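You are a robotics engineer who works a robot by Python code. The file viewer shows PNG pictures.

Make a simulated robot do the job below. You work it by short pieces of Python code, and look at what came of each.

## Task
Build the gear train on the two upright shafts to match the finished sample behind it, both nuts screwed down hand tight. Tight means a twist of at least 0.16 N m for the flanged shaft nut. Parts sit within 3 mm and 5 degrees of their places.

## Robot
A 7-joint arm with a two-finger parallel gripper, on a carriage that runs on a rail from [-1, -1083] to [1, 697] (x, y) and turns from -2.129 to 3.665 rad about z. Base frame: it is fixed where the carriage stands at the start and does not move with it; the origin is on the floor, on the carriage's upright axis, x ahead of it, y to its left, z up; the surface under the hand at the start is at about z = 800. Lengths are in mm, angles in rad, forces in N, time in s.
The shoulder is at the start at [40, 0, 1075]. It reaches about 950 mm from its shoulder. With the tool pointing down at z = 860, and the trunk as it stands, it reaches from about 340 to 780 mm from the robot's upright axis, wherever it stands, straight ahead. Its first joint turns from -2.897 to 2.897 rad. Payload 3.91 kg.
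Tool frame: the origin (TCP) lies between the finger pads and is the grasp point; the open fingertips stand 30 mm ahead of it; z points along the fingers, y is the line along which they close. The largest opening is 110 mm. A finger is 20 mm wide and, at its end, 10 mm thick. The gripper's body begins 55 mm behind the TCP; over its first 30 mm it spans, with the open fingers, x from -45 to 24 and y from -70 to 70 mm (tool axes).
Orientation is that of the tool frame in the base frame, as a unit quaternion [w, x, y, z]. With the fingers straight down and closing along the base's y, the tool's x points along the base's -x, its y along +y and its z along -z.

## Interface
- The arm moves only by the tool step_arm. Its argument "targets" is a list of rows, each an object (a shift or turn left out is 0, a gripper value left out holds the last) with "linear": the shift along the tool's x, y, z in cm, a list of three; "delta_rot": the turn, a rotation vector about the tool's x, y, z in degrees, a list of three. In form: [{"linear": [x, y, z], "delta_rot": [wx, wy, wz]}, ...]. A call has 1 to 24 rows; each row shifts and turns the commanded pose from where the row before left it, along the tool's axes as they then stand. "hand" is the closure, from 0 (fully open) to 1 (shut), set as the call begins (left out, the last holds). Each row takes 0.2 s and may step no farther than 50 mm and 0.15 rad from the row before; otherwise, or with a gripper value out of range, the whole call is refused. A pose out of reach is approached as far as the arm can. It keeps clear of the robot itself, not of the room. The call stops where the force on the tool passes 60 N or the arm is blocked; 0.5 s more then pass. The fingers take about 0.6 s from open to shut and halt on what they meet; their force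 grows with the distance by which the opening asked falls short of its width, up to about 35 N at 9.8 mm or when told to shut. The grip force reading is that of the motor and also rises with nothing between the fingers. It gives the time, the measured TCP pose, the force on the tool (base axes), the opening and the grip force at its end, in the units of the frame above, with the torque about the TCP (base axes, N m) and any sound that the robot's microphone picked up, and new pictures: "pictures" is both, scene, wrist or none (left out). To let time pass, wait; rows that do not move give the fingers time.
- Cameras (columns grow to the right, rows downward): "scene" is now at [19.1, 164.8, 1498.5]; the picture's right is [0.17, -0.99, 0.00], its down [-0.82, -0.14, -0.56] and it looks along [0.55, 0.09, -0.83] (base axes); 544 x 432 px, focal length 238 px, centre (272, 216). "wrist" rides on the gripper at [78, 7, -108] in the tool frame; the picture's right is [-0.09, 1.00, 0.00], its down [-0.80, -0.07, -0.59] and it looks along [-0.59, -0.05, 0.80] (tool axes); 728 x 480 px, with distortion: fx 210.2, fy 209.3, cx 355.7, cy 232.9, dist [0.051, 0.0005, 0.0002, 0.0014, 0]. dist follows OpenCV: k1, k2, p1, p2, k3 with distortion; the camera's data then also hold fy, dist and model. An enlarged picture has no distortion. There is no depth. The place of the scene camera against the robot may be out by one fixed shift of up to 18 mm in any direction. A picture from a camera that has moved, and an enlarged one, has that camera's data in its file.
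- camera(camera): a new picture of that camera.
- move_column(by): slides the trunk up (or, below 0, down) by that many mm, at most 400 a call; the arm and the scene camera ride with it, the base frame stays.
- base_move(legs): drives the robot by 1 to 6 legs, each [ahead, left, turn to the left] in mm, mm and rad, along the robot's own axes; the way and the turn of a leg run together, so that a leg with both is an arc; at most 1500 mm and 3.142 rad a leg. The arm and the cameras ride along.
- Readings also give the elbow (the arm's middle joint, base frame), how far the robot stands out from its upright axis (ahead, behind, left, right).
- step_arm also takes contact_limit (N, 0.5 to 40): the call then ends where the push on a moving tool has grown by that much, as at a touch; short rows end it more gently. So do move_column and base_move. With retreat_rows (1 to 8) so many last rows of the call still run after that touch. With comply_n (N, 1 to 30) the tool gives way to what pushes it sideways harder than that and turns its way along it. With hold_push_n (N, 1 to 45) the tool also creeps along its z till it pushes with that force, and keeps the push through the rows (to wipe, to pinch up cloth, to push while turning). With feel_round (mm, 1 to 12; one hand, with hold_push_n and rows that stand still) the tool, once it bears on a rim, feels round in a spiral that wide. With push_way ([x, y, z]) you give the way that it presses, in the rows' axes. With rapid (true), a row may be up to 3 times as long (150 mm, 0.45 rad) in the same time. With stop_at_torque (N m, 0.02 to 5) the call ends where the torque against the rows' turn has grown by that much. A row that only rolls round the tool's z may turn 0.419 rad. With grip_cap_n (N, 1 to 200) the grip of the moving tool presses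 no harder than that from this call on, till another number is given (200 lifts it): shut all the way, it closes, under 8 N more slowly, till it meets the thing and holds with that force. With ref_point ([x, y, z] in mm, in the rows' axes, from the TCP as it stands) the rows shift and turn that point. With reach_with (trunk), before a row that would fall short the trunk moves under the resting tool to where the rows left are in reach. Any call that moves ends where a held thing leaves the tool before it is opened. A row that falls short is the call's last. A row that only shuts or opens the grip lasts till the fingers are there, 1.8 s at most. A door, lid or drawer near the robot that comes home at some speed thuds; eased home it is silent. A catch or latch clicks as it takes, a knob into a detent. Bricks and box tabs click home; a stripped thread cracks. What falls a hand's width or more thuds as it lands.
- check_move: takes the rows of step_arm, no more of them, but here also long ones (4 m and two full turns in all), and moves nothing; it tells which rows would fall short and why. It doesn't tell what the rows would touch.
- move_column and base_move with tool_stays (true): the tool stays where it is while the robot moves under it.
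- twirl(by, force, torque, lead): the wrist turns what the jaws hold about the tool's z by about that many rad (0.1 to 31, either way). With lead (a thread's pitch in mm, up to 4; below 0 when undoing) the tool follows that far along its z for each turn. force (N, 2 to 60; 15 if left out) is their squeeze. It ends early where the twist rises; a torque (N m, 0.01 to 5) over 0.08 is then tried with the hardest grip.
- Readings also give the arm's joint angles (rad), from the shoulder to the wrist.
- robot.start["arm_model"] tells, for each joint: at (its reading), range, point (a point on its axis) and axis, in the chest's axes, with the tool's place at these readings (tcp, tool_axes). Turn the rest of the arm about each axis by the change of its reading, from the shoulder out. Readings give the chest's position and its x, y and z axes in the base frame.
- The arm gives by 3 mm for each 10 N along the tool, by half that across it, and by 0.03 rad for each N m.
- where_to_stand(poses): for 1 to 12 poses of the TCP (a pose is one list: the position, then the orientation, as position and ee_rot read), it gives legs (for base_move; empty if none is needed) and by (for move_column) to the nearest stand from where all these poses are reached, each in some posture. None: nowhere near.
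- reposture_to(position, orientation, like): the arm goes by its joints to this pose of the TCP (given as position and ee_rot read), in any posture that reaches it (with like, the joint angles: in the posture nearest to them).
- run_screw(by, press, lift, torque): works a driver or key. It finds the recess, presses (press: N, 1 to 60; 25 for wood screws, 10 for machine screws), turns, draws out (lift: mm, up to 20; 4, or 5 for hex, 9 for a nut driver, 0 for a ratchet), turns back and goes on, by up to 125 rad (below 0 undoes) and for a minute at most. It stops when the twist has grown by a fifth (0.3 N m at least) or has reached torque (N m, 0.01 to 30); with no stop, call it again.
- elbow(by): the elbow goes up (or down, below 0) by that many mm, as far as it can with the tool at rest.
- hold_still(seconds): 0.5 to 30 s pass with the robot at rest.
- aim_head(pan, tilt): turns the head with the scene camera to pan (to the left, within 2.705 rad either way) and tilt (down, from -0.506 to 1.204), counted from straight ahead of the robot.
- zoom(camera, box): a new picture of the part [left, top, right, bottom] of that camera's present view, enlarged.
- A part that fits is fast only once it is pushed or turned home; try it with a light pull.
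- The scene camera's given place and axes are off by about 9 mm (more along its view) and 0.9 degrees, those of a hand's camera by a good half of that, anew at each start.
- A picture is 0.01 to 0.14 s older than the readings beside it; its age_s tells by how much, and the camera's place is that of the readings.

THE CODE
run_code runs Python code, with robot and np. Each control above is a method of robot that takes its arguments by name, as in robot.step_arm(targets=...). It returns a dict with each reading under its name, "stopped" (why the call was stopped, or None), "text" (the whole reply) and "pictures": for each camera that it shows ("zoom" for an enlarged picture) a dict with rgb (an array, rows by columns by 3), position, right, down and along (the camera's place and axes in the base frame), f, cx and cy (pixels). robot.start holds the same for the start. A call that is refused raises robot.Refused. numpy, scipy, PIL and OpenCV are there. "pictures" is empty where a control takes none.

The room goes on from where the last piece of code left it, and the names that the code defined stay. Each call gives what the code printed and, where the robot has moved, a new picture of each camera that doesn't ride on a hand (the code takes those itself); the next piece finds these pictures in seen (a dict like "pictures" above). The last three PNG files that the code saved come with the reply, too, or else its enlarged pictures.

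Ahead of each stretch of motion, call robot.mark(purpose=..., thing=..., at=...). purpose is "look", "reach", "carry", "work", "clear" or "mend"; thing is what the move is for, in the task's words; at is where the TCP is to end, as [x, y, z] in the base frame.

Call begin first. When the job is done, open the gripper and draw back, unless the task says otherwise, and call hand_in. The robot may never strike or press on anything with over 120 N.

Request:
begin()

```text
The code runs in /workdir/runs/start0.
t: 0.0
position: [456.1, -93.9, 1243.3]
ee_rot: [0.001, 0.0, 1.0, 0.0]
wrist_force: [-0.4, -0.4, -0.2]
wrist_torque: [-0.02, 0.03, 0.0]
finger_gap: 109.9
grasp_force: 0.1
joint angles: [-0.567, 0.099, -0.859, 1.613, 0.077, 1.463, -0.297]
elbow: [105.8, 9.0, 1452.8]
trunk travel left (down, up): [-520.0, 70.0]
robot x, y, heading: [2.5, 0.7, -0.0]
stands out: [504.0, 209.0, 907.0, 1293.0]
chest position: [0.5, -0.7, 1075.4]
chest axes: [[1.0, 0.0, 0.0], [0.0, 1.0, 0.0], [0.0, 0.0, 1.0]]
head pan, tilt: [0.169, 0.983]
at 0 s; pictures: scene
```

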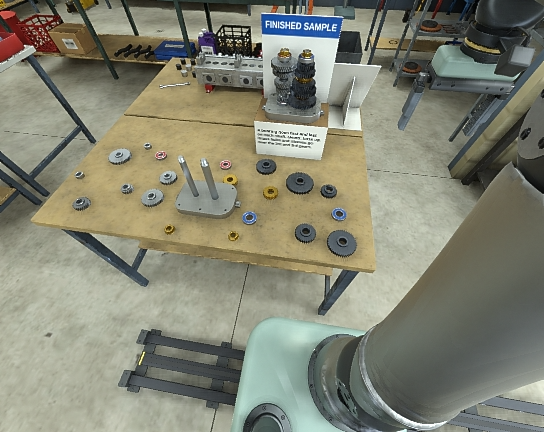

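```python
from PIL import Image
import json
print(robot.start.keys())
print(robot.start['arm_model'])
for k,v in robot.start['pictures'].items():
    print(k,{a:b for a,b in v.items() if a!='rgb'})
def sv(p,name,s=1):
    im=Image.fromarray(p['rgb'])
    if s!=1: im=im.resize((int(im.width*s),int(im.height*s)),Image.LANCZOS)
    im.save(name)
z=robot.zoom(camera='scene',box=[245,30,345,130]); p=z['pictures']['zoom']; print(p['rgb'].shape,{a:b for a,b in p.items() if a!='rgb'}); sv(p,'a.png',1.5)
z=robot.zoom(camera='scene',box=[245,105,335,170]); sv(z['pictures']['zoom'],'b.png',1.5)
z=robot.zoom(camera='scene',box=[55,110,375,275]); sv(z['pictures']['zoom'],'c.png',2)
```

```text
dict_keys(['stopped', 'text', 't', 'position', 'ee_rot', 'wrist_force', 'wrist_torque', 'finger_gap', 'grasp_force', 'joint angles', 'elbow', 'trunk travel left (down, up)', 'robot x, y, heading', 'stands out', 'chest position', 'chest axes', 'head pan, tilt', 'pictures', 'arm_model'])
{'at': [-0.56723, 0.10001, -0.85783, 1.61338, 0.07592, 1.46311, -0.29653], 'range': [[-2.86234, 2.86234], [-1.46608, 2.05949], [-2.56563, 2.56563], [0.03491, 2.56563], [-2.86234, 2.86234], [-2.00713, 2.00713], [-3.00197, 3.00197]], 'point': [[40.0, 0.0, -160.0], [40.0, 0.0, 0.0], [49.6, 6.1, 113.4], [108.1, 9.5, 375.6], [222.4, -22.4, 400.7], [455.1, -93.5, 374.4], [455.1, -93.5, 304.4]], 'axis': [[0.0, 0.0, -1.0], [-0.5372, 0.8434, 0.0], [0.0842, 0.0536, 0.995], [0.2834, 0.956, -0.0755], [0.9508, -0.2904, -0.1075], [0.2921, 0.9564, 0.0], [0.0, 0.0, -1.0]], 'slides': [False, False, False, False, False, False, False], 'tcp': [455.1, -93.5, 169.4], 'tool_axes': [[-1.0, -0.0001, 0.0], [-0.0001, 1.0, 0.0], [0.0, 0.0, -1.0]]}
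scene {'position': array([  19.1,  164.8, 1498.5]), 'right': array([ 0.1684, -0.9857,  0.    ]), 'down': array([-0.8199, -0.1401, -0.5551]), 'along': array([ 0.5471,  0.0935, -0.8318]), 'f': 238.1, 'cx': 272.0, 'cy': 216.0, 'age_s': 0.111}
wrist {'position': array([ 377.2,  -86.8, 1352.1]), 'right': array([8.90e-02, 9.96e-01, 7.00e-04]), 'down': array([ 0.8004, -0.0719,  0.5951]), 'along': array([ 0.5928, -0.0523, -0.8036]), 'f': 210.2, 'cx': 355.7, 'cy': 232.9, 'fy': 209.3, 'dist': array([0.051 , 0.0005, 0.0002, 0.0014, 0.    ]), 'model': 'radial', 'age_s': 0.116}
(432, 544, 3) {'position': array([  19.1,  164.8, 1498.5]), 'right': array([ 0.1684, -0.9857,  0.    ]), 'down': array([-0.8199, -0.1401, -0.5551]), 'along': array([ 0.5471,  0.0935, -0.8318]), 'f': 1028.5, 'cx': 172.6, 'cy': 803.5, 'age_s': 0.111}
at 0 s; pictures: a.png, b.png, c.png
```

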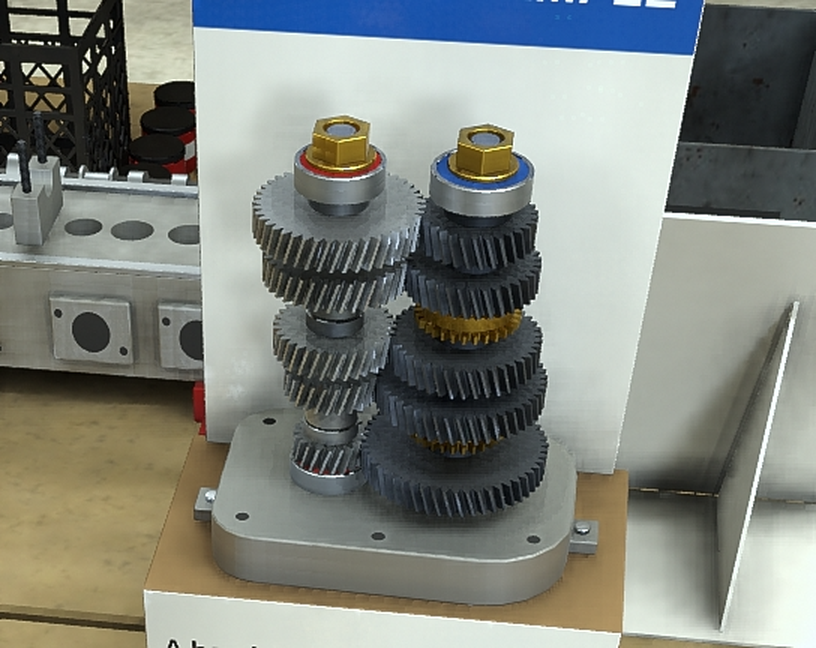

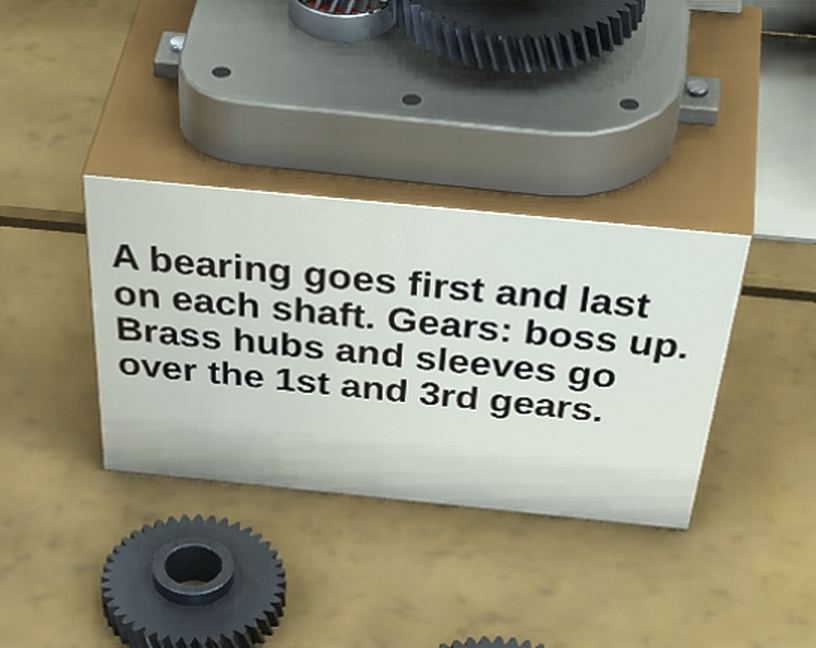

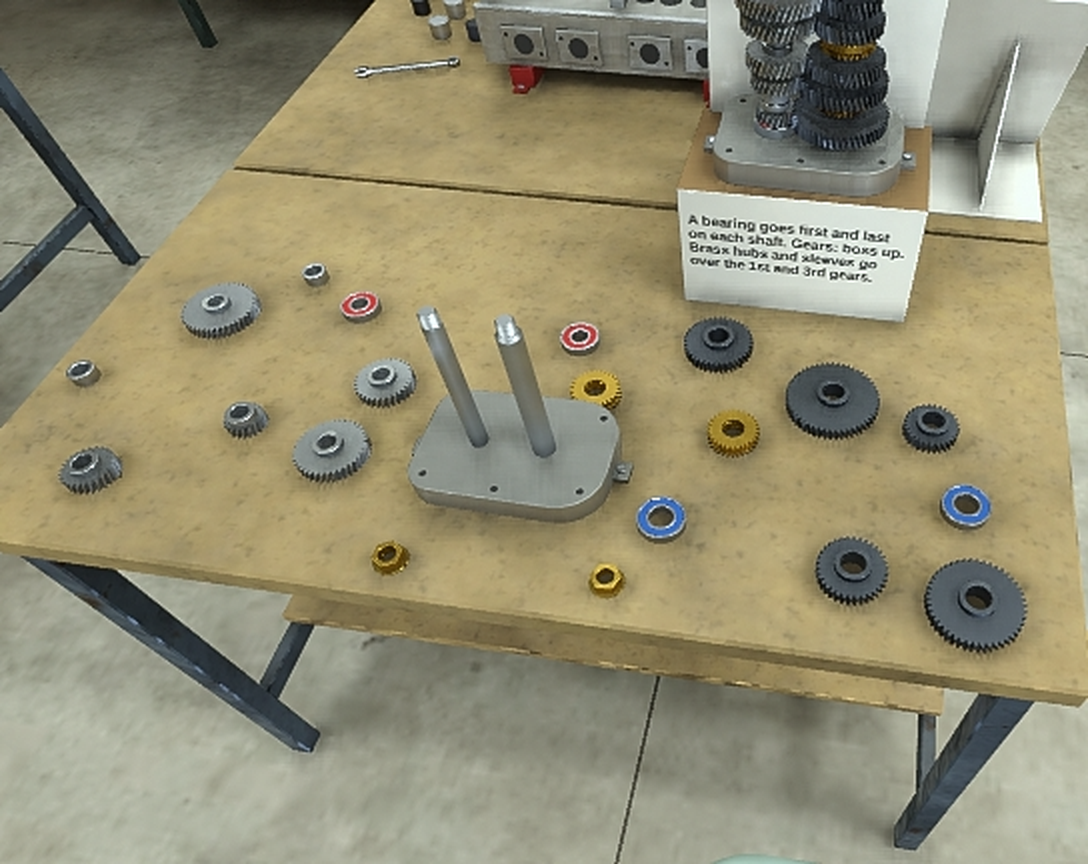

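```python
z=robot.zoom(camera='scene',box=[262,42,327,94]); sv(z['pictures']['zoom'],'a.png',2)
z=robot.zoom(camera='scene',box=[262,72,327,124]); sv(z['pictures']['zoom'],'b.png',2)
w=robot.camera(camera='wrist'); sv(w['pictures']['wrist'],'c.png',1.5)
```

```text
at 0 s; pictures: a.png, b.png, c.png
```

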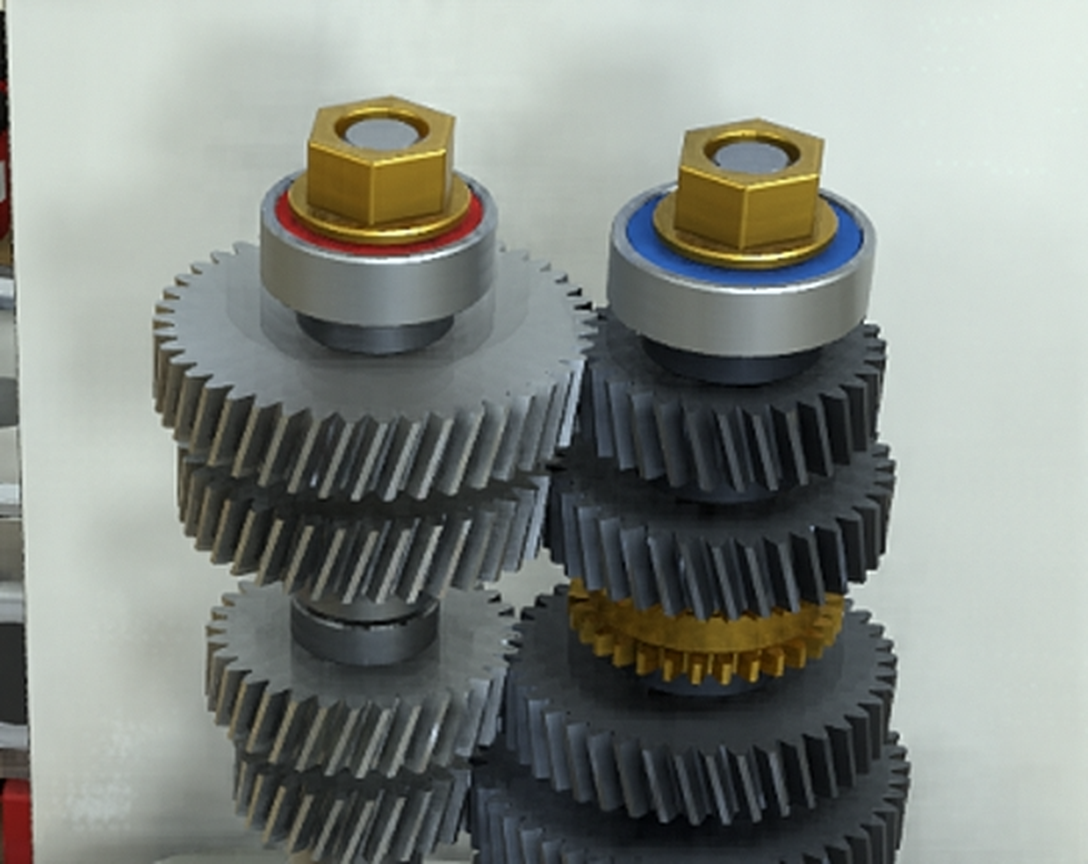

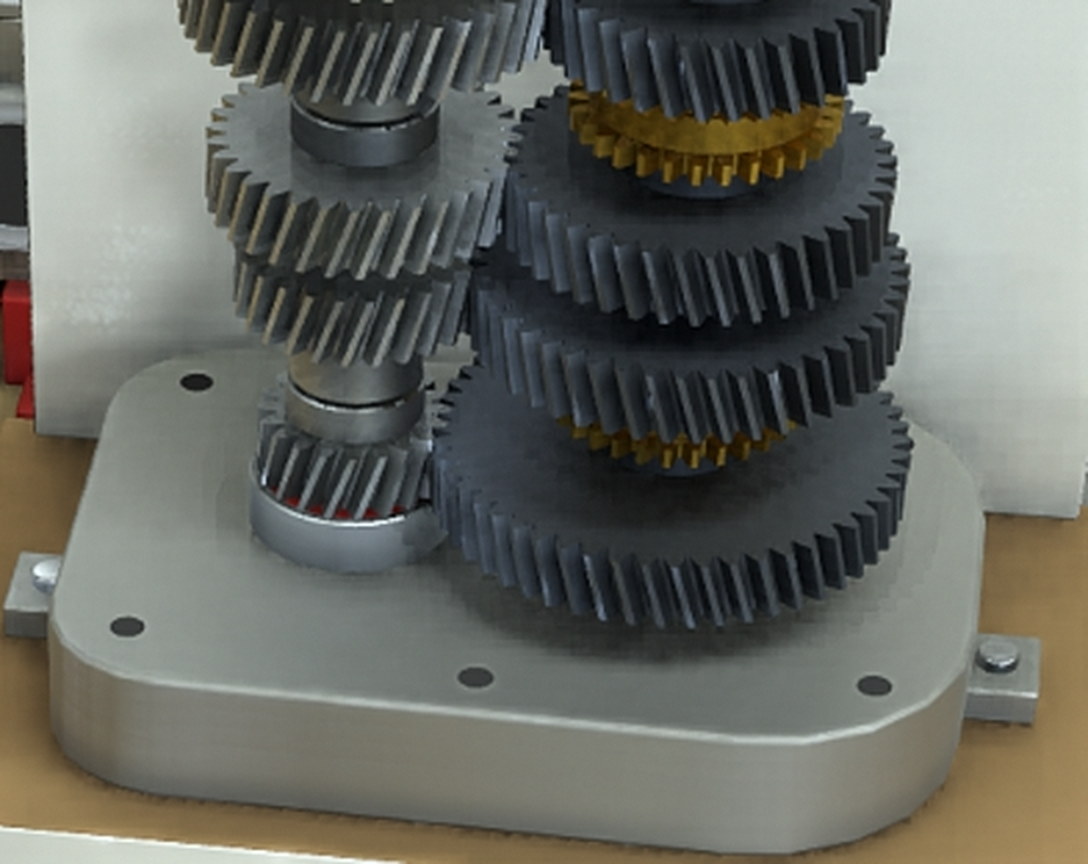

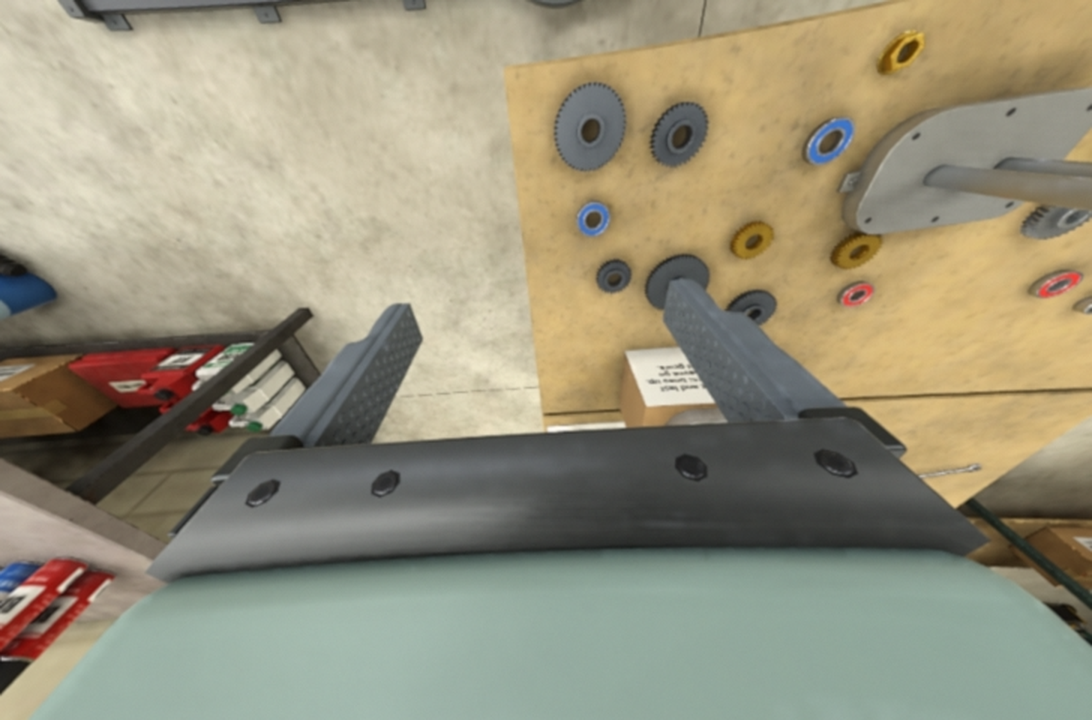

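```python
Z={}
def zm(name,box,cam='scene',s=2,fn=None):
    p=robot.zoom(camera=cam,box=box)['pictures']['zoom']; Z[name]=p
    if fn: sv(p,fn,s)
    return p
zm('base',[160,145,280,245],fn='a.png')
zm('left',[62,135,192,238],fn='b.png')
zm('right',[245,150,375,262],fn='c.png')
for k in Z: print(k,Z[k]['f'],Z[k]['cx'],Z[k]['cy'],Z[k]['rgb'].shape)
```

```text
base 1028.5 496.6 306.7 (432, 544, 3)
left 996.3 878.8 339.4 (432, 544, 3)
right 918.3 125.4 254.6 (432, 544, 3)
at 0 s; pictures: a.png, b.png, c.png
```

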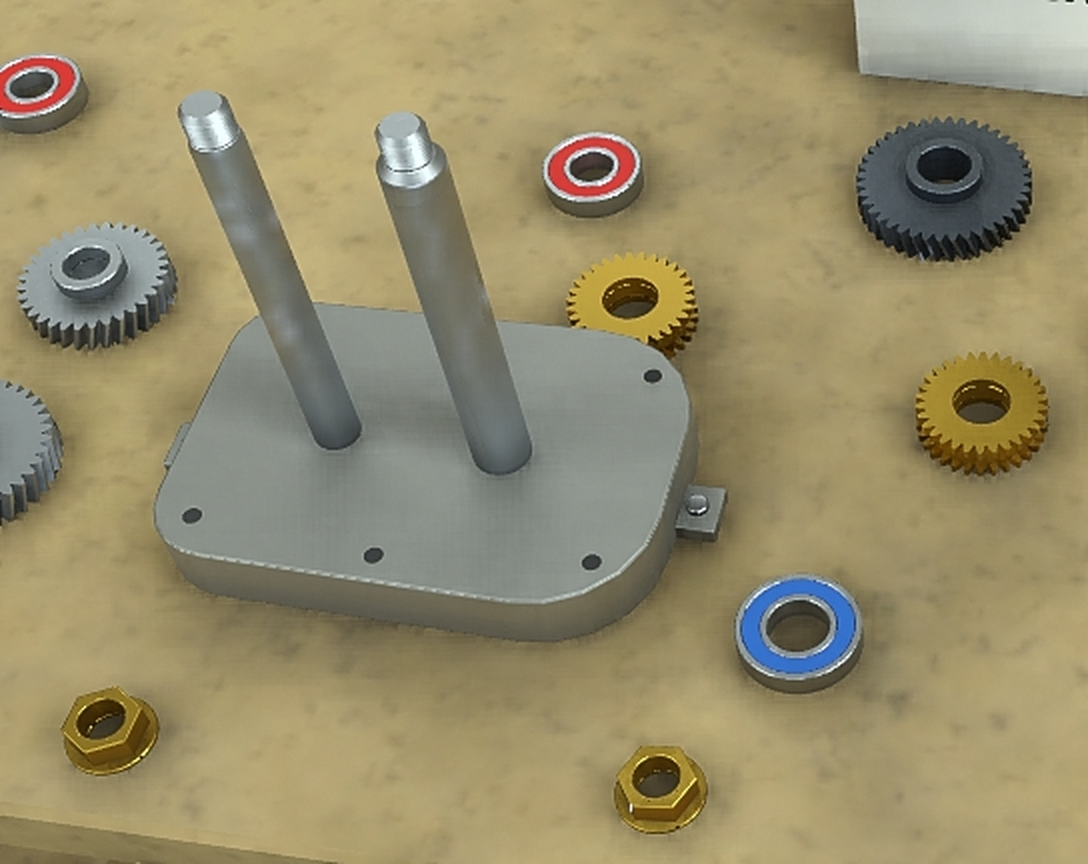

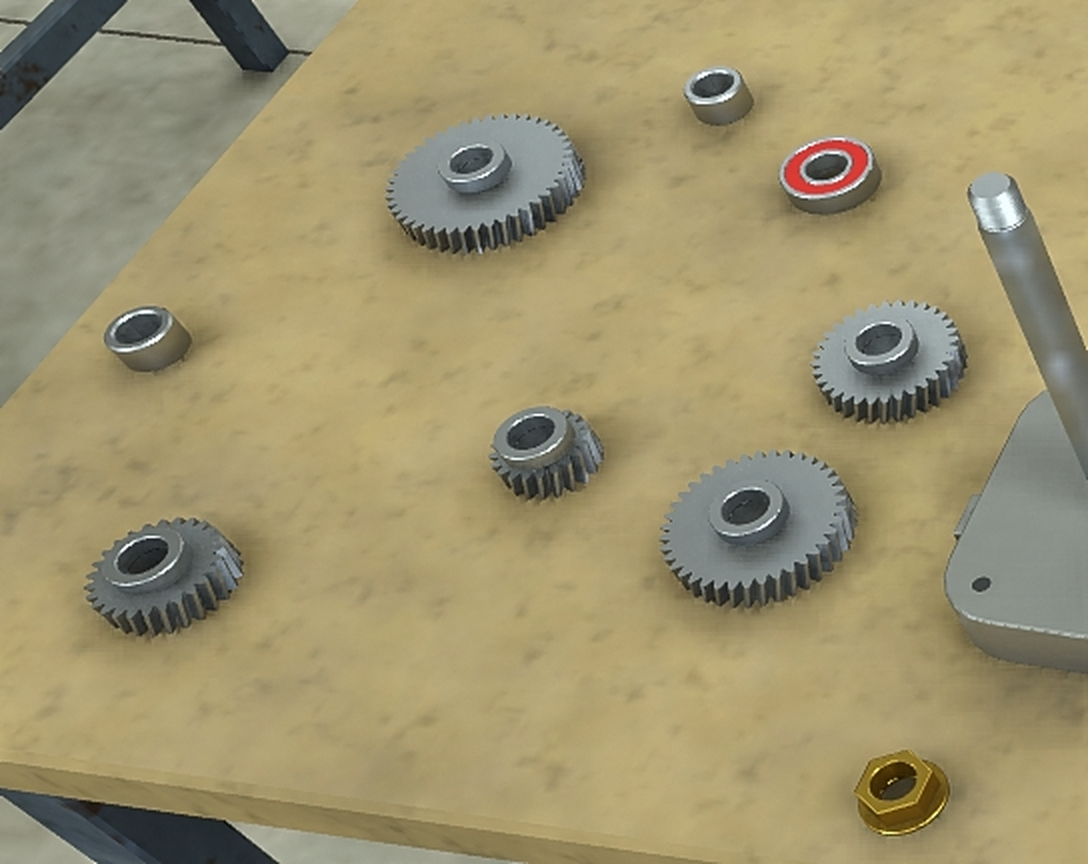

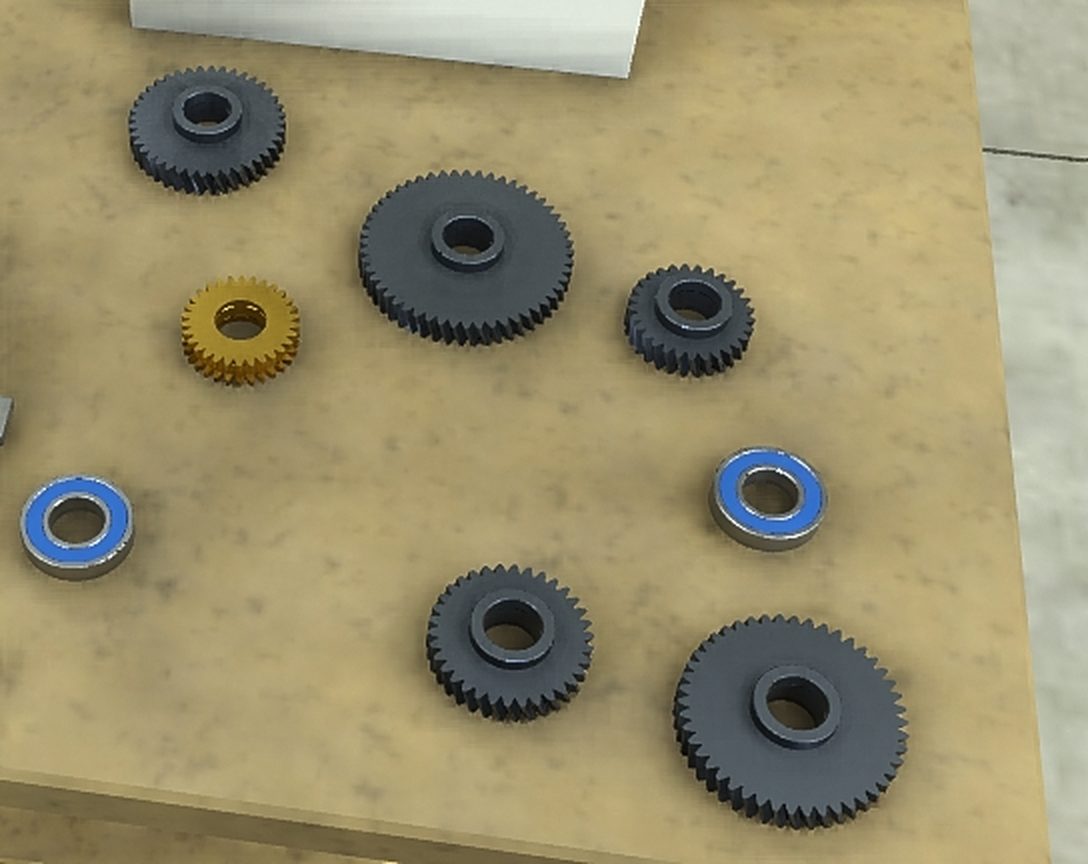

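```python
import cv2
from scipy.spatial.transform import Rotation as Rot
np.set_printoptions(precision=2,suppress=True,linewidth=150)
def ray(p,u,v):
    if 'dist' in p and p.get('dist') is not None:
        K=np.array([[p['f'],0,p['cx']],[0,p['fy'],p['cy']],[0,0,1]])
        x,y=cv2.undistortPoints(np.array([[[u,v]]],float),K,np.array(p['dist']))[0,0]
    else:
        x=(u-p['cx'])/p['f']; y=(v-p['cy'])/p.get('fy',p['f'])
    d=np.array(p['right'])*x+np.array(p['down'])*y+np.array(p['along'])
    return d/np.linalg.norm(d)
def hit(p,u,v,z):
    d=ray(p,u,v); o=np.array(p['position']); return o+d*(z-o[2])/d[2]
def proj(p,X):
    X=np.atleast_2d(X)-p['position']
    x=X@p['right']/(X@p['along']); y=X@p['down']/(X@p['along'])
    if 'dist' in p and p.get('dist') is not None:
        k1,k2,p1,p2,k3=p['dist']; r2=x*x+y*y; s=1+k1*r2+k2*r2*r2
        x,y=x*s+2*p1*x*y+p2*(r2+2*x*x), y*s+p1*(r2+2*y*y)+2*p2*x*y
    return np.stack([p['cx']+p['f']*x,p['cy']+p.get('fy',p['f'])*y],-1)
obs={ # zoom, centre(top of bore), ztop, left, right of outer
'R3':('right',(207,109),825,(129,126),(287,126)),
'Ra':('right',(468,236),825,(360,252),(574,252)),
'R5':('right',(694,300),825,(627,314),(755,314)),
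'R4':('right',(512,624),825,(428,637),(593,637)),
'Rb':('right',(797,702),825,(677,714),(909,714)),
'H1':('right',(240,318),818,(181,318),(300,318)),
'B1':('right',(77,521),812,(21,521),(134,521)),
'B2':('right',(770,492),812,(713,492),(827,492)),
'H2':('base',(631,298),818,(567,298),(697,298)),
'r1':('base',(592,167),812,(543,167),(642,167)),
'r2':('left',(827,167),812,(780,170),(875,164)),
'L5':('left',(472,160),825,(387,183),(572,165)),
'L4':('left',(745,506),825,(661,525),(848,515)),
'L3':('left',(879,341),825,(812,356),(959,346)),
'L2':('left',(143,554),825,(86,570),(227,558)),
'L1':('left',(530,432),825,(490,450),(590,440)),
'S1':('left',(139,328),818,(105,332),(175,324)),
'S2':('left',(714,85),818,(684,88),(745,82)),
'N1':('left',(893,779),818,(855,785),(934,772)),
'N2':('base',(657,776),818,(619,776),(696,776)),
'shL':('base',(337,430),830,(313,430),(361,430)),
'shR':('base',(501,453),830,(471,453),(532,453)),
}
P0={}
for k,(zn,c,z,l,r) in obs.items():
    p=Z[zn]; h=lambda q,z:hit(p,q[0]/2-.25,q[1]/2-.25,z)
    P0[k]=h(c,z); print(k,P0[k],np.linalg.norm(h(l,z-5)-h(r,z-5)).round(1))
p=Z['base']
for nm,t in [('shL',(201,104)),('shR',(399,126))]:
    for z in [980,1000,1020,1040]: print(nm,hit(p,t[0]/2,t[1]/2,z))
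```

```text
R3 [703.24 304.91 825.  ] 81.5
Ra [638.72 163.07 825.  ] 104.9
R5 [616.25  52.52 825.  ] 61.2
R4 [423.33 121.94 825.  ] 70.0
Rb [406.05   2.81 825.  ] 95.9
H1 [574.54 265.21 818.  ] 57.4
B1 [451.5  317.83 812.  ] 50.9
B2 [519.62  12.34 812.  ] 51.9
H2 [605.5  428.07 818.  ] 58.0
r1 [687.4  470.24 812.  ] 46.8
r2 [695.76 752.7  812.  ] 46.9
L5 [658.25 915.82 825.  ] 87.5
L4 [477.07 686.43 825.  ] 79.5
L3 [577.95 669.   825.  ] 66.4
L2 [409.7  926.51 825.  ] 57.5
L1 [500.29 799.01 825.  ] 42.8
S1 [ 533.52 1017.02  818.  ] 30.9
S2 [737.55 830.53 818.  ] 30.5
N1 [361.87 572.07 818.  ] 30.8
N2 [372.68 354.29 818.  ] 29.3
shL [503.39 524.37 830.  ] 20.1
shR [503.19 453.57 830.  ] 25.3
shL [530.84 544.01 980.  ]
shL [ 511.1   529.39 1000.  ]
shL [ 491.37  514.76 1020.  ]
shL [ 471.63  500.13 1040.  ]
shR [532.01 469.44 980.  ]
shR [ 512.23  457.69 1000.  ]
shR [ 492.45  445.93 1020.  ]
shR [ 472.66  434.18 1040.  ]
at 0 s; pictures: none, as the robot has not moved
```

```python
zm('hand',[385,0,544,140],fn='a.png')
zm('wr1',[350,40,490,150],cam='wrist',fn='b.png',s=1.5)
zm('wr2',[520,10,728,170],cam='wrist',fn='c.png',s=1.5)
print(robot.start['text'])
print({a:b for a,b in Z['wr2'].items() if a!='rgb'})
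```

```text
t: 0.0
position: [456.1, -93.9, 1243.3]
ee_rot: [0.001, 0.0, 1.0, 0.0]
wrist_force: [-0.4, -0.4, -0.2]
wrist_torque: [-0.02, 0.03, 0.0]
finger_gap: 109.9
grasp_force: 0.1
joint angles: [-0.567, 0.099, -0.859, 1.613, 0.077, 1.463, -0.297]
elbow: [105.8, 9.0, 1452.8]
trunk travel left (down, up): [-520.0, 70.0]
robot x, y, heading: [2.5, 0.7, -0.0]
stands out: [504.0, 209.0, 907.0, 1293.0]
chest position: [0.5, -0.7, 1075.4]
chest axes: [[1.0, 0.0, 0.0], [0.0, 1.0, 0.0], [0.0, 0.0, 1.0]]
head pan, tilt: [0.169, 0.983]
{'position': array([ 377.2,  -86.8, 1352.1]), 'right': array([0.09, 1.  , 0.  ]), 'down': array([ 0.8 , -0.07,  0.6 ]), 'along': array([ 0.59, -0.05, -0.8 ]), 'f': 663.1, 'cx': -392.2, 'cy': 654.6, 'age_s': 0.116}
at 0 s; pictures: a.png, b.png, c.png
```

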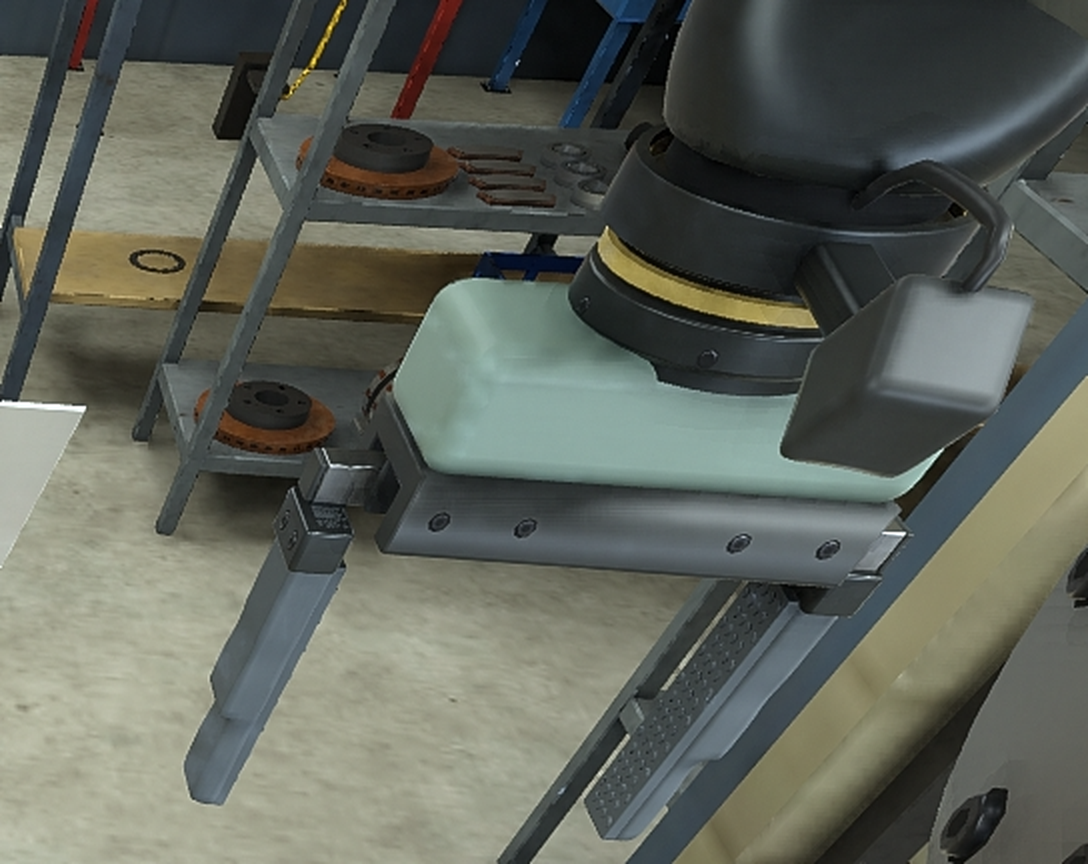

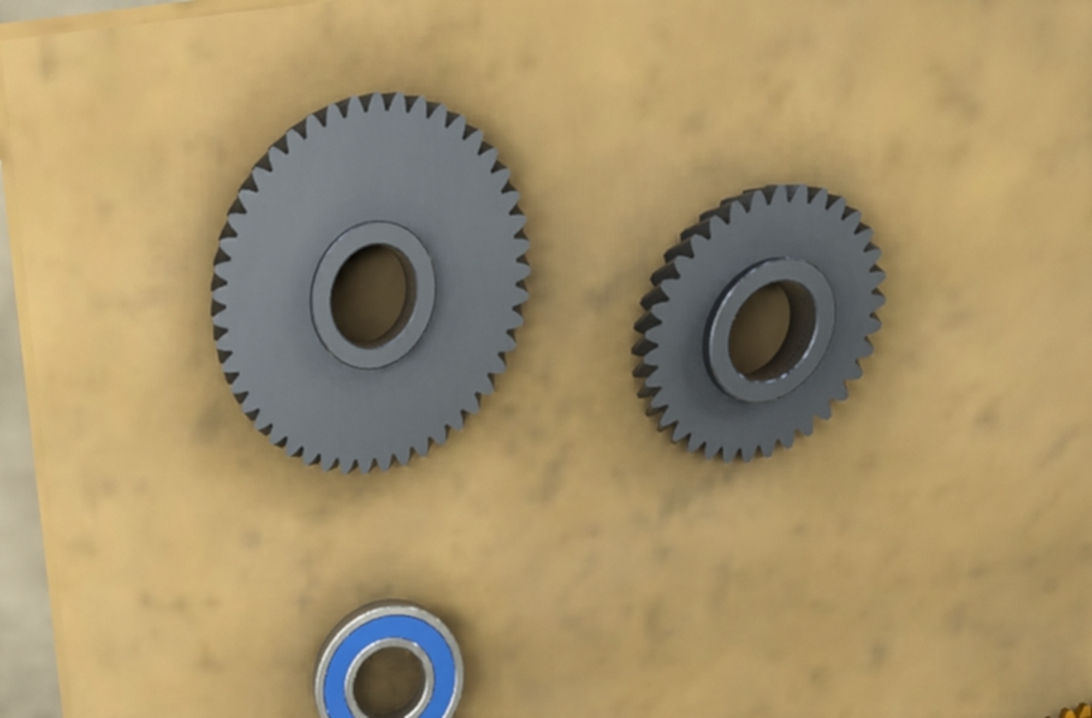

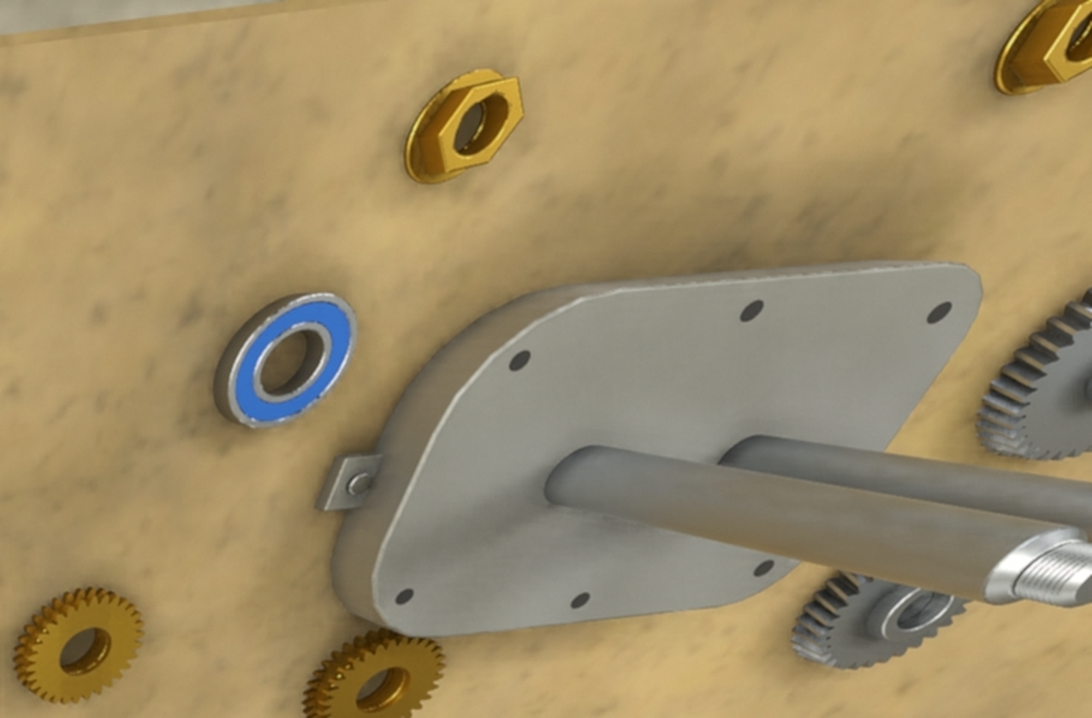

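```python
AM=robot.start['arm_model']
q_at=np.array(AM['at']); QR=np.array(AM['range']); AP=np.array(AM['point']); AX=np.array(AM['axis']); AX/=np.linalg.norm(AX,axis=1)[:,None]
T0=np.array(AM['tcp']); R0m=Rot.from_matrix(np.array(AM['tool_axes']).T).as_matrix()
def fk(q,full=False):
    R=np.eye(3); t=np.zeros(3); pts=[]; axs=[]
    for i in range(7):
        pts.append(R@AP[i]+t); axs.append(R@AX[i])
        Ri=Rot.from_rotvec(AX[i]*(q[i]-q_at[i])).as_matrix()
        t=t+R@(AP[i]-Ri@AP[i]); R=R@Ri
    p=R@T0+t; Rt=R@R0m
    return (p,Rt,np.array(pts),np.array(axs)) if full else (p,Rt)
def ik(p,R,q0,n=60,qp=None):
    q=np.array(q0,float)
    for it in range(n):
        pc,Rc,pts,axs=fk(q,True)
        e=np.r_[(p-pc)/300,Rot.from_matrix(R@Rc.T).as_rotvec()]
        J=np.vstack([np.cross(axs,pc-pts).T/300,axs.T])
        if np.linalg.norm(e)<1e-4 and it>3: break
        Ji=J.T@np.linalg.inv(J@J.T+1e-3*np.eye(6))
        dq=Ji@e
        if qp is not None: dq+=0.1*(np.eye(7)-Ji@J)@(qp-q)*(it<n//2)
        m=np.abs(dq).max()
        if m>0.3: dq*=0.3/m
        q=np.clip(q+dq,QR[:,0],QR[:,1])
    return q,np.linalg.norm(e)
def Rtool(head_deg,tilt_deg):
    a=np.radians(head_deg); t=np.radians(tilt_deg)
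    h=np.array([np.cos(a),np.sin(a),0]); up=np.array([0,0,1.])
    z=np.sin(t)*h-np.cos(t)*up; x=np.cos(t)*h+np.sin(t)*up
    return np.stack([x,np.cross(z,x),z],1)
# head=180,tilt=0 is the start pose; right shaft: head=90; left shaft: head=270
def simpath(q,chest,poses,n=12):
    pc,Rc=fk(q); pc=pc+chest
    out=[]
    for p,hd,tl in poses:
        R=Rtool(hd,tl); rv=Rot.from_matrix(R@Rc.T).as_rotvec()
        for s in np.linspace(0,1,n+1)[1:]:
            q,e=ik(pc+(p-pc)*s-chest,Rot.from_rotvec(rv*s).as_matrix()@Rc,q,n=15)
        out.append((q,e)); pc,Rc=np.array(p,float),R
    return out
p=Z['right']; print('box',hit(p,66,13,800),hit(p,314,38,800))
for yb in [450,520]:
  chest=np.array([0,yb,1075.])
  print('yb',yb)
  for side,hd,names in [('R',90,['shR','B1','Ra','H1','Rb','R3','H2']),('L',270,['shL','r1','r2','L1','S1','L2','L3','S2'])]:
    for k in names:
      for dh in ([0] if k[:2]=='sh' else [0,45]):
        h2=hd-dh if side=='R' else hd+dh
        c=P0[k].copy(); c[2]=830 if k[:2]!='sh' else 1060
        c[:2]-=16*np.array([np.cos(np.radians(h2)),np.sin(np.radians(h2))])
        o=simpath(q_at,chest,[(np.array([500,yb,1100.]),hd,20),(c,h2,50)],n=8)
        print(k,h2,o[-1][0],round(o[-1][1],3))
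```

```text
box [784.99 362.53 800.  ] [791.56  89.16 800.  ]
yb 450
shR 90 [-0.23  0.56 -0.76  1.85  1.08  1.6   0.63] 0.0
B1 90 [ 0.18  1.05 -0.6   1.78  1.12  1.5   0.12] 0.0
B1 45 [ 0.18  0.93 -0.61  2.21  1.72  1.33  0.2 ] 0.0
Ra 90 [ 0.55  1.53 -0.55  0.45  1.19  1.86  0.77] 0.062
Ra 45 [ 0.37  1.22 -0.59  1.28  1.58  1.36  0.81] 0.0
H1 90 [ 0.29  1.24 -0.56  1.2   1.15  1.66  0.45] 0.0
H1 45 [ 0.2   1.04 -0.58  1.77  1.67  1.29  0.54] 0.0
Rb 90 [ 0.86  1.49 -0.63  0.6   0.98  2.    0.34] 0.0
Rb 45 [ 0.77  1.24 -0.68  1.33  1.38  1.63  0.5 ] 0.0
R3 90 [ 0.4   1.64 -0.49  0.2   1.27  1.77  1.05] 0.001
R3 45 [ 0.12  1.16 -0.54  1.4   1.7   1.18  0.86] 0.0
H2 90 [ 0.01  1.14 -0.51  1.43  1.27  1.48  0.51] 0.0
H2 45 [-0.11  0.96 -0.51  1.94  1.91  1.12  0.54] 0.0
shL 270 [-0.94  0.59 -0.61  1.73 -0.5   1.3  -0.98] 0.0
r1 270 [-0.56  1.33 -0.59  1.   -0.27  1.18 -1.12] 0.0
r1 315 [-0.81  1.17 -0.78  1.66 -0.64  0.23 -1.2 ] 0.0
r2 270 [-0.67  1.64 -0.48  0.16 -0.19  1.82 -1.01] 0.25
r2 315 [-0.88  1.32 -0.48  0.96 -0.52  0.94 -1.27] 0.0
L1 270 [-1.01  1.35 -0.41  0.85 -0.18  1.62 -0.74] 0.0
L1 315 [-1.24  1.09 -0.43  1.51 -0.62  0.89 -0.9 ] 0.0
S1 270 [-0.99  1.65 -0.36  0.08 -0.11  2.01 -0.72] 0.471
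S1 315 [-1.13  1.56 -0.34  0.33 -0.45  1.53 -1.19] 0.166
L2 270 [-1.06  1.7  -0.34  0.03 -0.13  2.01 -0.63] 0.052
L2 315 [-1.35  1.2  -0.31  1.18 -0.54  1.22 -0.88] 0.0
L3 270 [-0.87  1.28 -0.49  1.07 -0.24  1.38 -0.88] 0.0
L3 315 [-1.11  1.08 -0.59  1.68 -0.69  0.59 -0.96] 0.0
S2 270 [-0.77  1.49 -0.46  0.46 -0.15  1.67 -0.97] 0.48
S2 315 [-0.79  1.57 -0.43  0.34 -0.44  1.26 -1.43] 0.102
yb 520
shR 90 [-0.08  0.63 -0.77  1.74  1.03  1.71  0.56] 0.0
B1 90 [ 0.31  1.11 -0.62  1.61  1.05  1.59  0.13] 0.0
B1 45 [ 0.31  0.98 -0.64  2.05  1.6   1.38  0.26] 0.0
Ra 90 [ 0.65  1.56 -0.57  0.33  1.19  1.92  0.77] 0.205
Ra 45 [ 0.52  1.33 -0.6   1.    1.53  1.43  0.92] 0.0
H1 90 [ 0.43  1.35 -0.57  0.94  1.13  1.77  0.51] 0.0
H1 45 [ 0.33  1.11 -0.6   1.6   1.6   1.36  0.61] 0.0
Rb 90 [ 0.99  1.56 -0.62  0.36  1.    1.96  0.42] 0.191
Rb 45 [ 0.93  1.37 -0.67  0.94  1.38  1.7   0.68] 0.0
R3 90 [ 0.45  1.57 -0.52  0.33  1.25  1.8   0.93] 0.11
R3 45 [ 0.25  1.23 -0.56  1.23  1.63  1.26  0.92] 0.0
H2 90 [ 0.13  1.2  -0.53  1.3   1.22  1.56  0.51] 0.0
H2 45 [ 0.02  1.   -0.54  1.85  1.8   1.18  0.56] 0.0
shL 270 [-0.88  0.54 -0.66  1.84 -0.56  1.18 -1.02] 0.0
r1 270 [-0.5   1.3  -0.62  1.11 -0.29  1.05 -1.16] 0.0
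r1 315 [-0.74  1.2  -0.85  1.71 -0.62  0.07 -1.25] 0.0
r2 270 [-0.64  1.58 -0.5   0.33 -0.21  1.7  -1.04] 0.126
r2 315 [-0.88  1.23 -0.53  1.22 -0.56  0.74 -1.23] 0.0
L1 270 [-1.01  1.21 -0.44  1.19 -0.21  1.4  -0.75] 0.0
L1 315 [-1.25  1.03 -0.5   1.73 -0.69  0.72 -0.83] 0.0
S1 270 [-0.97  1.62 -0.38  0.17 -0.13  1.99 -0.74] 0.315
S1 315 [-1.13  1.46 -0.35  0.58 -0.49  1.39 -1.15] 0.0
L2 270 [-1.15  1.31 -0.35  0.92 -0.14  1.67 -0.6 ] 0.0
L2 315 [-1.36  1.07 -0.35  1.49 -0.59  1.04 -0.8 ] 0.0
L3 270 [-0.84  1.2  -0.52  1.29 -0.27  1.21 -0.9 ] 0.0
L3 315 [-1.11  1.07 -0.7   1.84 -0.75  0.41 -0.91] 0.0
S2 270 [-0.73  1.49 -0.5   0.49 -0.18  1.59 -1.  ] 0.334
S2 315 [-0.78  1.46 -0.46  0.61 -0.48  1.08 -1.4 ] 0.0
at 0 s; pictures: none, as the robot has not moved
```

```python
W0=robot.camera(camera='wrist')['pictures']['wrist']
# keep start-pose wrist zooms for calibration
WZ0=[robot.zoom(camera='wrist',box=b)['pictures']['zoom'] for b in ([350,40,490,132],[370,120,530,225],[520,60,680,165],[520,120,680,225])]
S0=dict(robot.start)
robot.mark(purpose='reach',thing='blue bearing for the right shaft',at=[451,302,829])
r=robot.base_move(legs=[[0,500,0]])
print(r['text'])
ST=r
w=robot.camera(camera='wrist')['pictures']['wrist']; sv(w,'a.png',1.5); W1=w
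```

```text
t: 3.0
position: [455.5, 405.2, 1243.7]
ee_rot: [0.001, 0.0, 1.0, 0.0]
wrist_force: [0.2, -0.4, -0.3]
wrist_torque: [-0.02, 0.01, -0.02]
finger_gap: 109.9
grasp_force: 0.1
joint angles: [-0.567, 0.099, -0.859, 1.613, 0.075, 1.463, -0.297]
elbow: [105.0, 510.7, 1451.5]
trunk travel left (down, up): [-520.0, 70.0]
robot x, y, heading: [1.0, 496.2, 0.001]
stands out: [504.0, 209.0, 408.0, 1792.0]
chest position: [-0.2, 499.0, 1074.4]
chest axes: [[1.0, 0.0, 0.0], [0.0, 1.0, 0.0002], [0.0, -0.0002, 1.0]]
head pan, tilt: [0.169, 0.983]
at 3 s; pictures: scene, a.png
```

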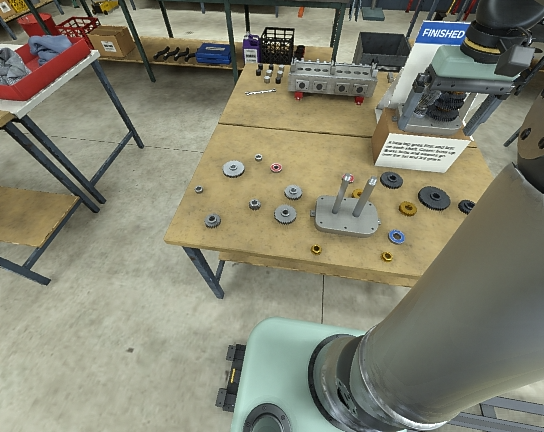

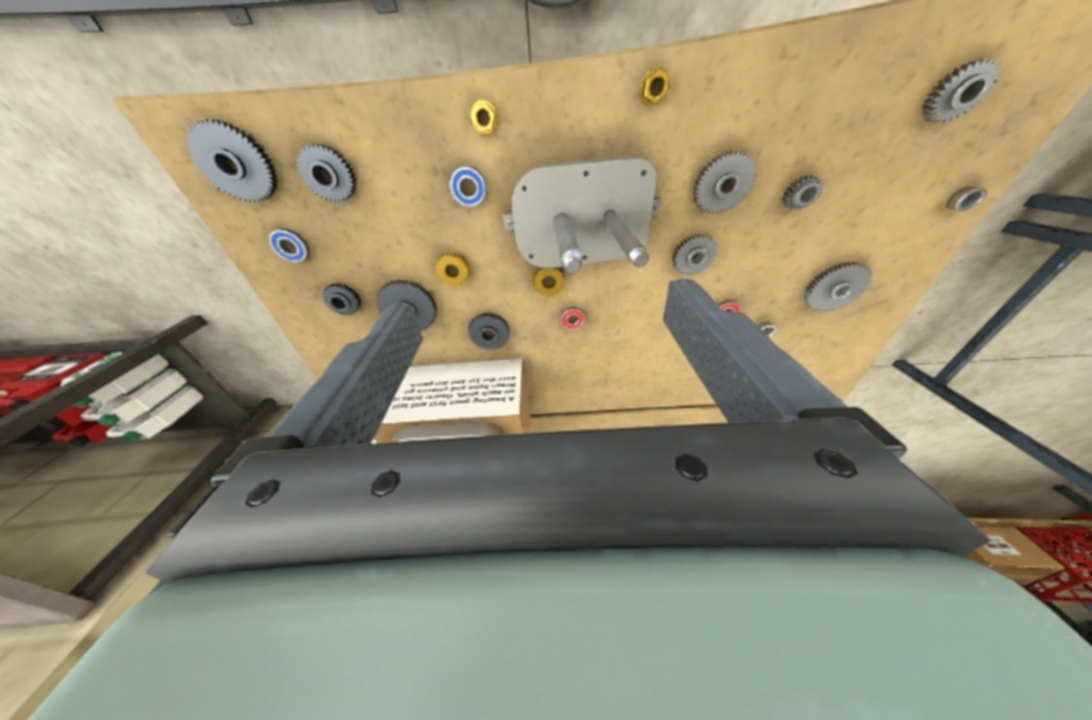

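```python
CORR={'wrist':np.zeros(6),'scene':np.zeros(6)}
def camRt(p,cam,c=None):
    c=CORR[cam] if c is None else c
    R=Rot.from_matrix(np.stack([p['right'],p['down'],p['along']],1)).as_matrix()
    return R@Rot.from_rotvec(c[3:]).as_matrix(), np.array(p['position'])+R@c[:3]
def fix(p,cam,c=None):
    R,t=camRt(p,cam,c); q=dict(p); q.update(position=t,right=R[:,0],down=R[:,1],along=R[:,2]); return q
def ortho(p,c,half,res=0.15):
    n=int(half/res); g=np.arange(-n,n+1)*res
    # picture up = +x, picture left = +y
    X=np.stack([c[0]-g[:,None]+0*g[None,:],c[1]-g[None,:]+0*g[:,None],np.full((len(g),len(g)),c[2])],-1)
    uv=proj(p,X.reshape(-1,3)).reshape(len(g),len(g),2).astype(np.float32)
    return cv2.remap(p['rgb'],uv[...,0],uv[...,1],cv2.INTER_CUBIC),X
def zoom_at(cam,base,X,rad=None,minw=None):
    b=fix(base,cam); H,W=base['rgb'].shape[:2]
    uv=proj(b,X)[0]; w=W/6
    if rad:
        a=np.linspace(0,6.28,12); uu=proj(b,np.array(X)+rad*np.stack([np.cos(a),np.sin(a),0*a],1))
        w=max(w,np.ptp(uu[:,0])*1.1,np.ptp(uu[:,1])*1.1*W/H); uv=(uu.max(0)+uu.min(0))/2
    w=min(w,W); h=w*H/W
    l=np.clip(uv[0]-w/2,0,W-w); t=np.clip(uv[1]-h/2,0,H-h)
    return robot.zoom(camera=cam,box=[int(l),int(t),int(l+w),int(t+h)])['pictures']['zoom']
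S1p=ST['pictures']['scene']
a=zoom_at('wrist',W1,[503,490,830],110); sv(a,'a.png',1.5); Z['w1base']=a
a=zoom_at('scene',S1p,[503,490,900],130); sv(a,'b.png',2); Z['s1base']=a
a=zoom_at('wrist',W1,[503,490,1008],50); sv(a,'c.png',1.5); Z['w1top']=a
print(S1p['position'],W1['position'])
```

```text
[  19.1  663.3 1498.5] [ 377.8  412.3 1351.6]
at 3 s; pictures: a.png, b.png, c.png
```

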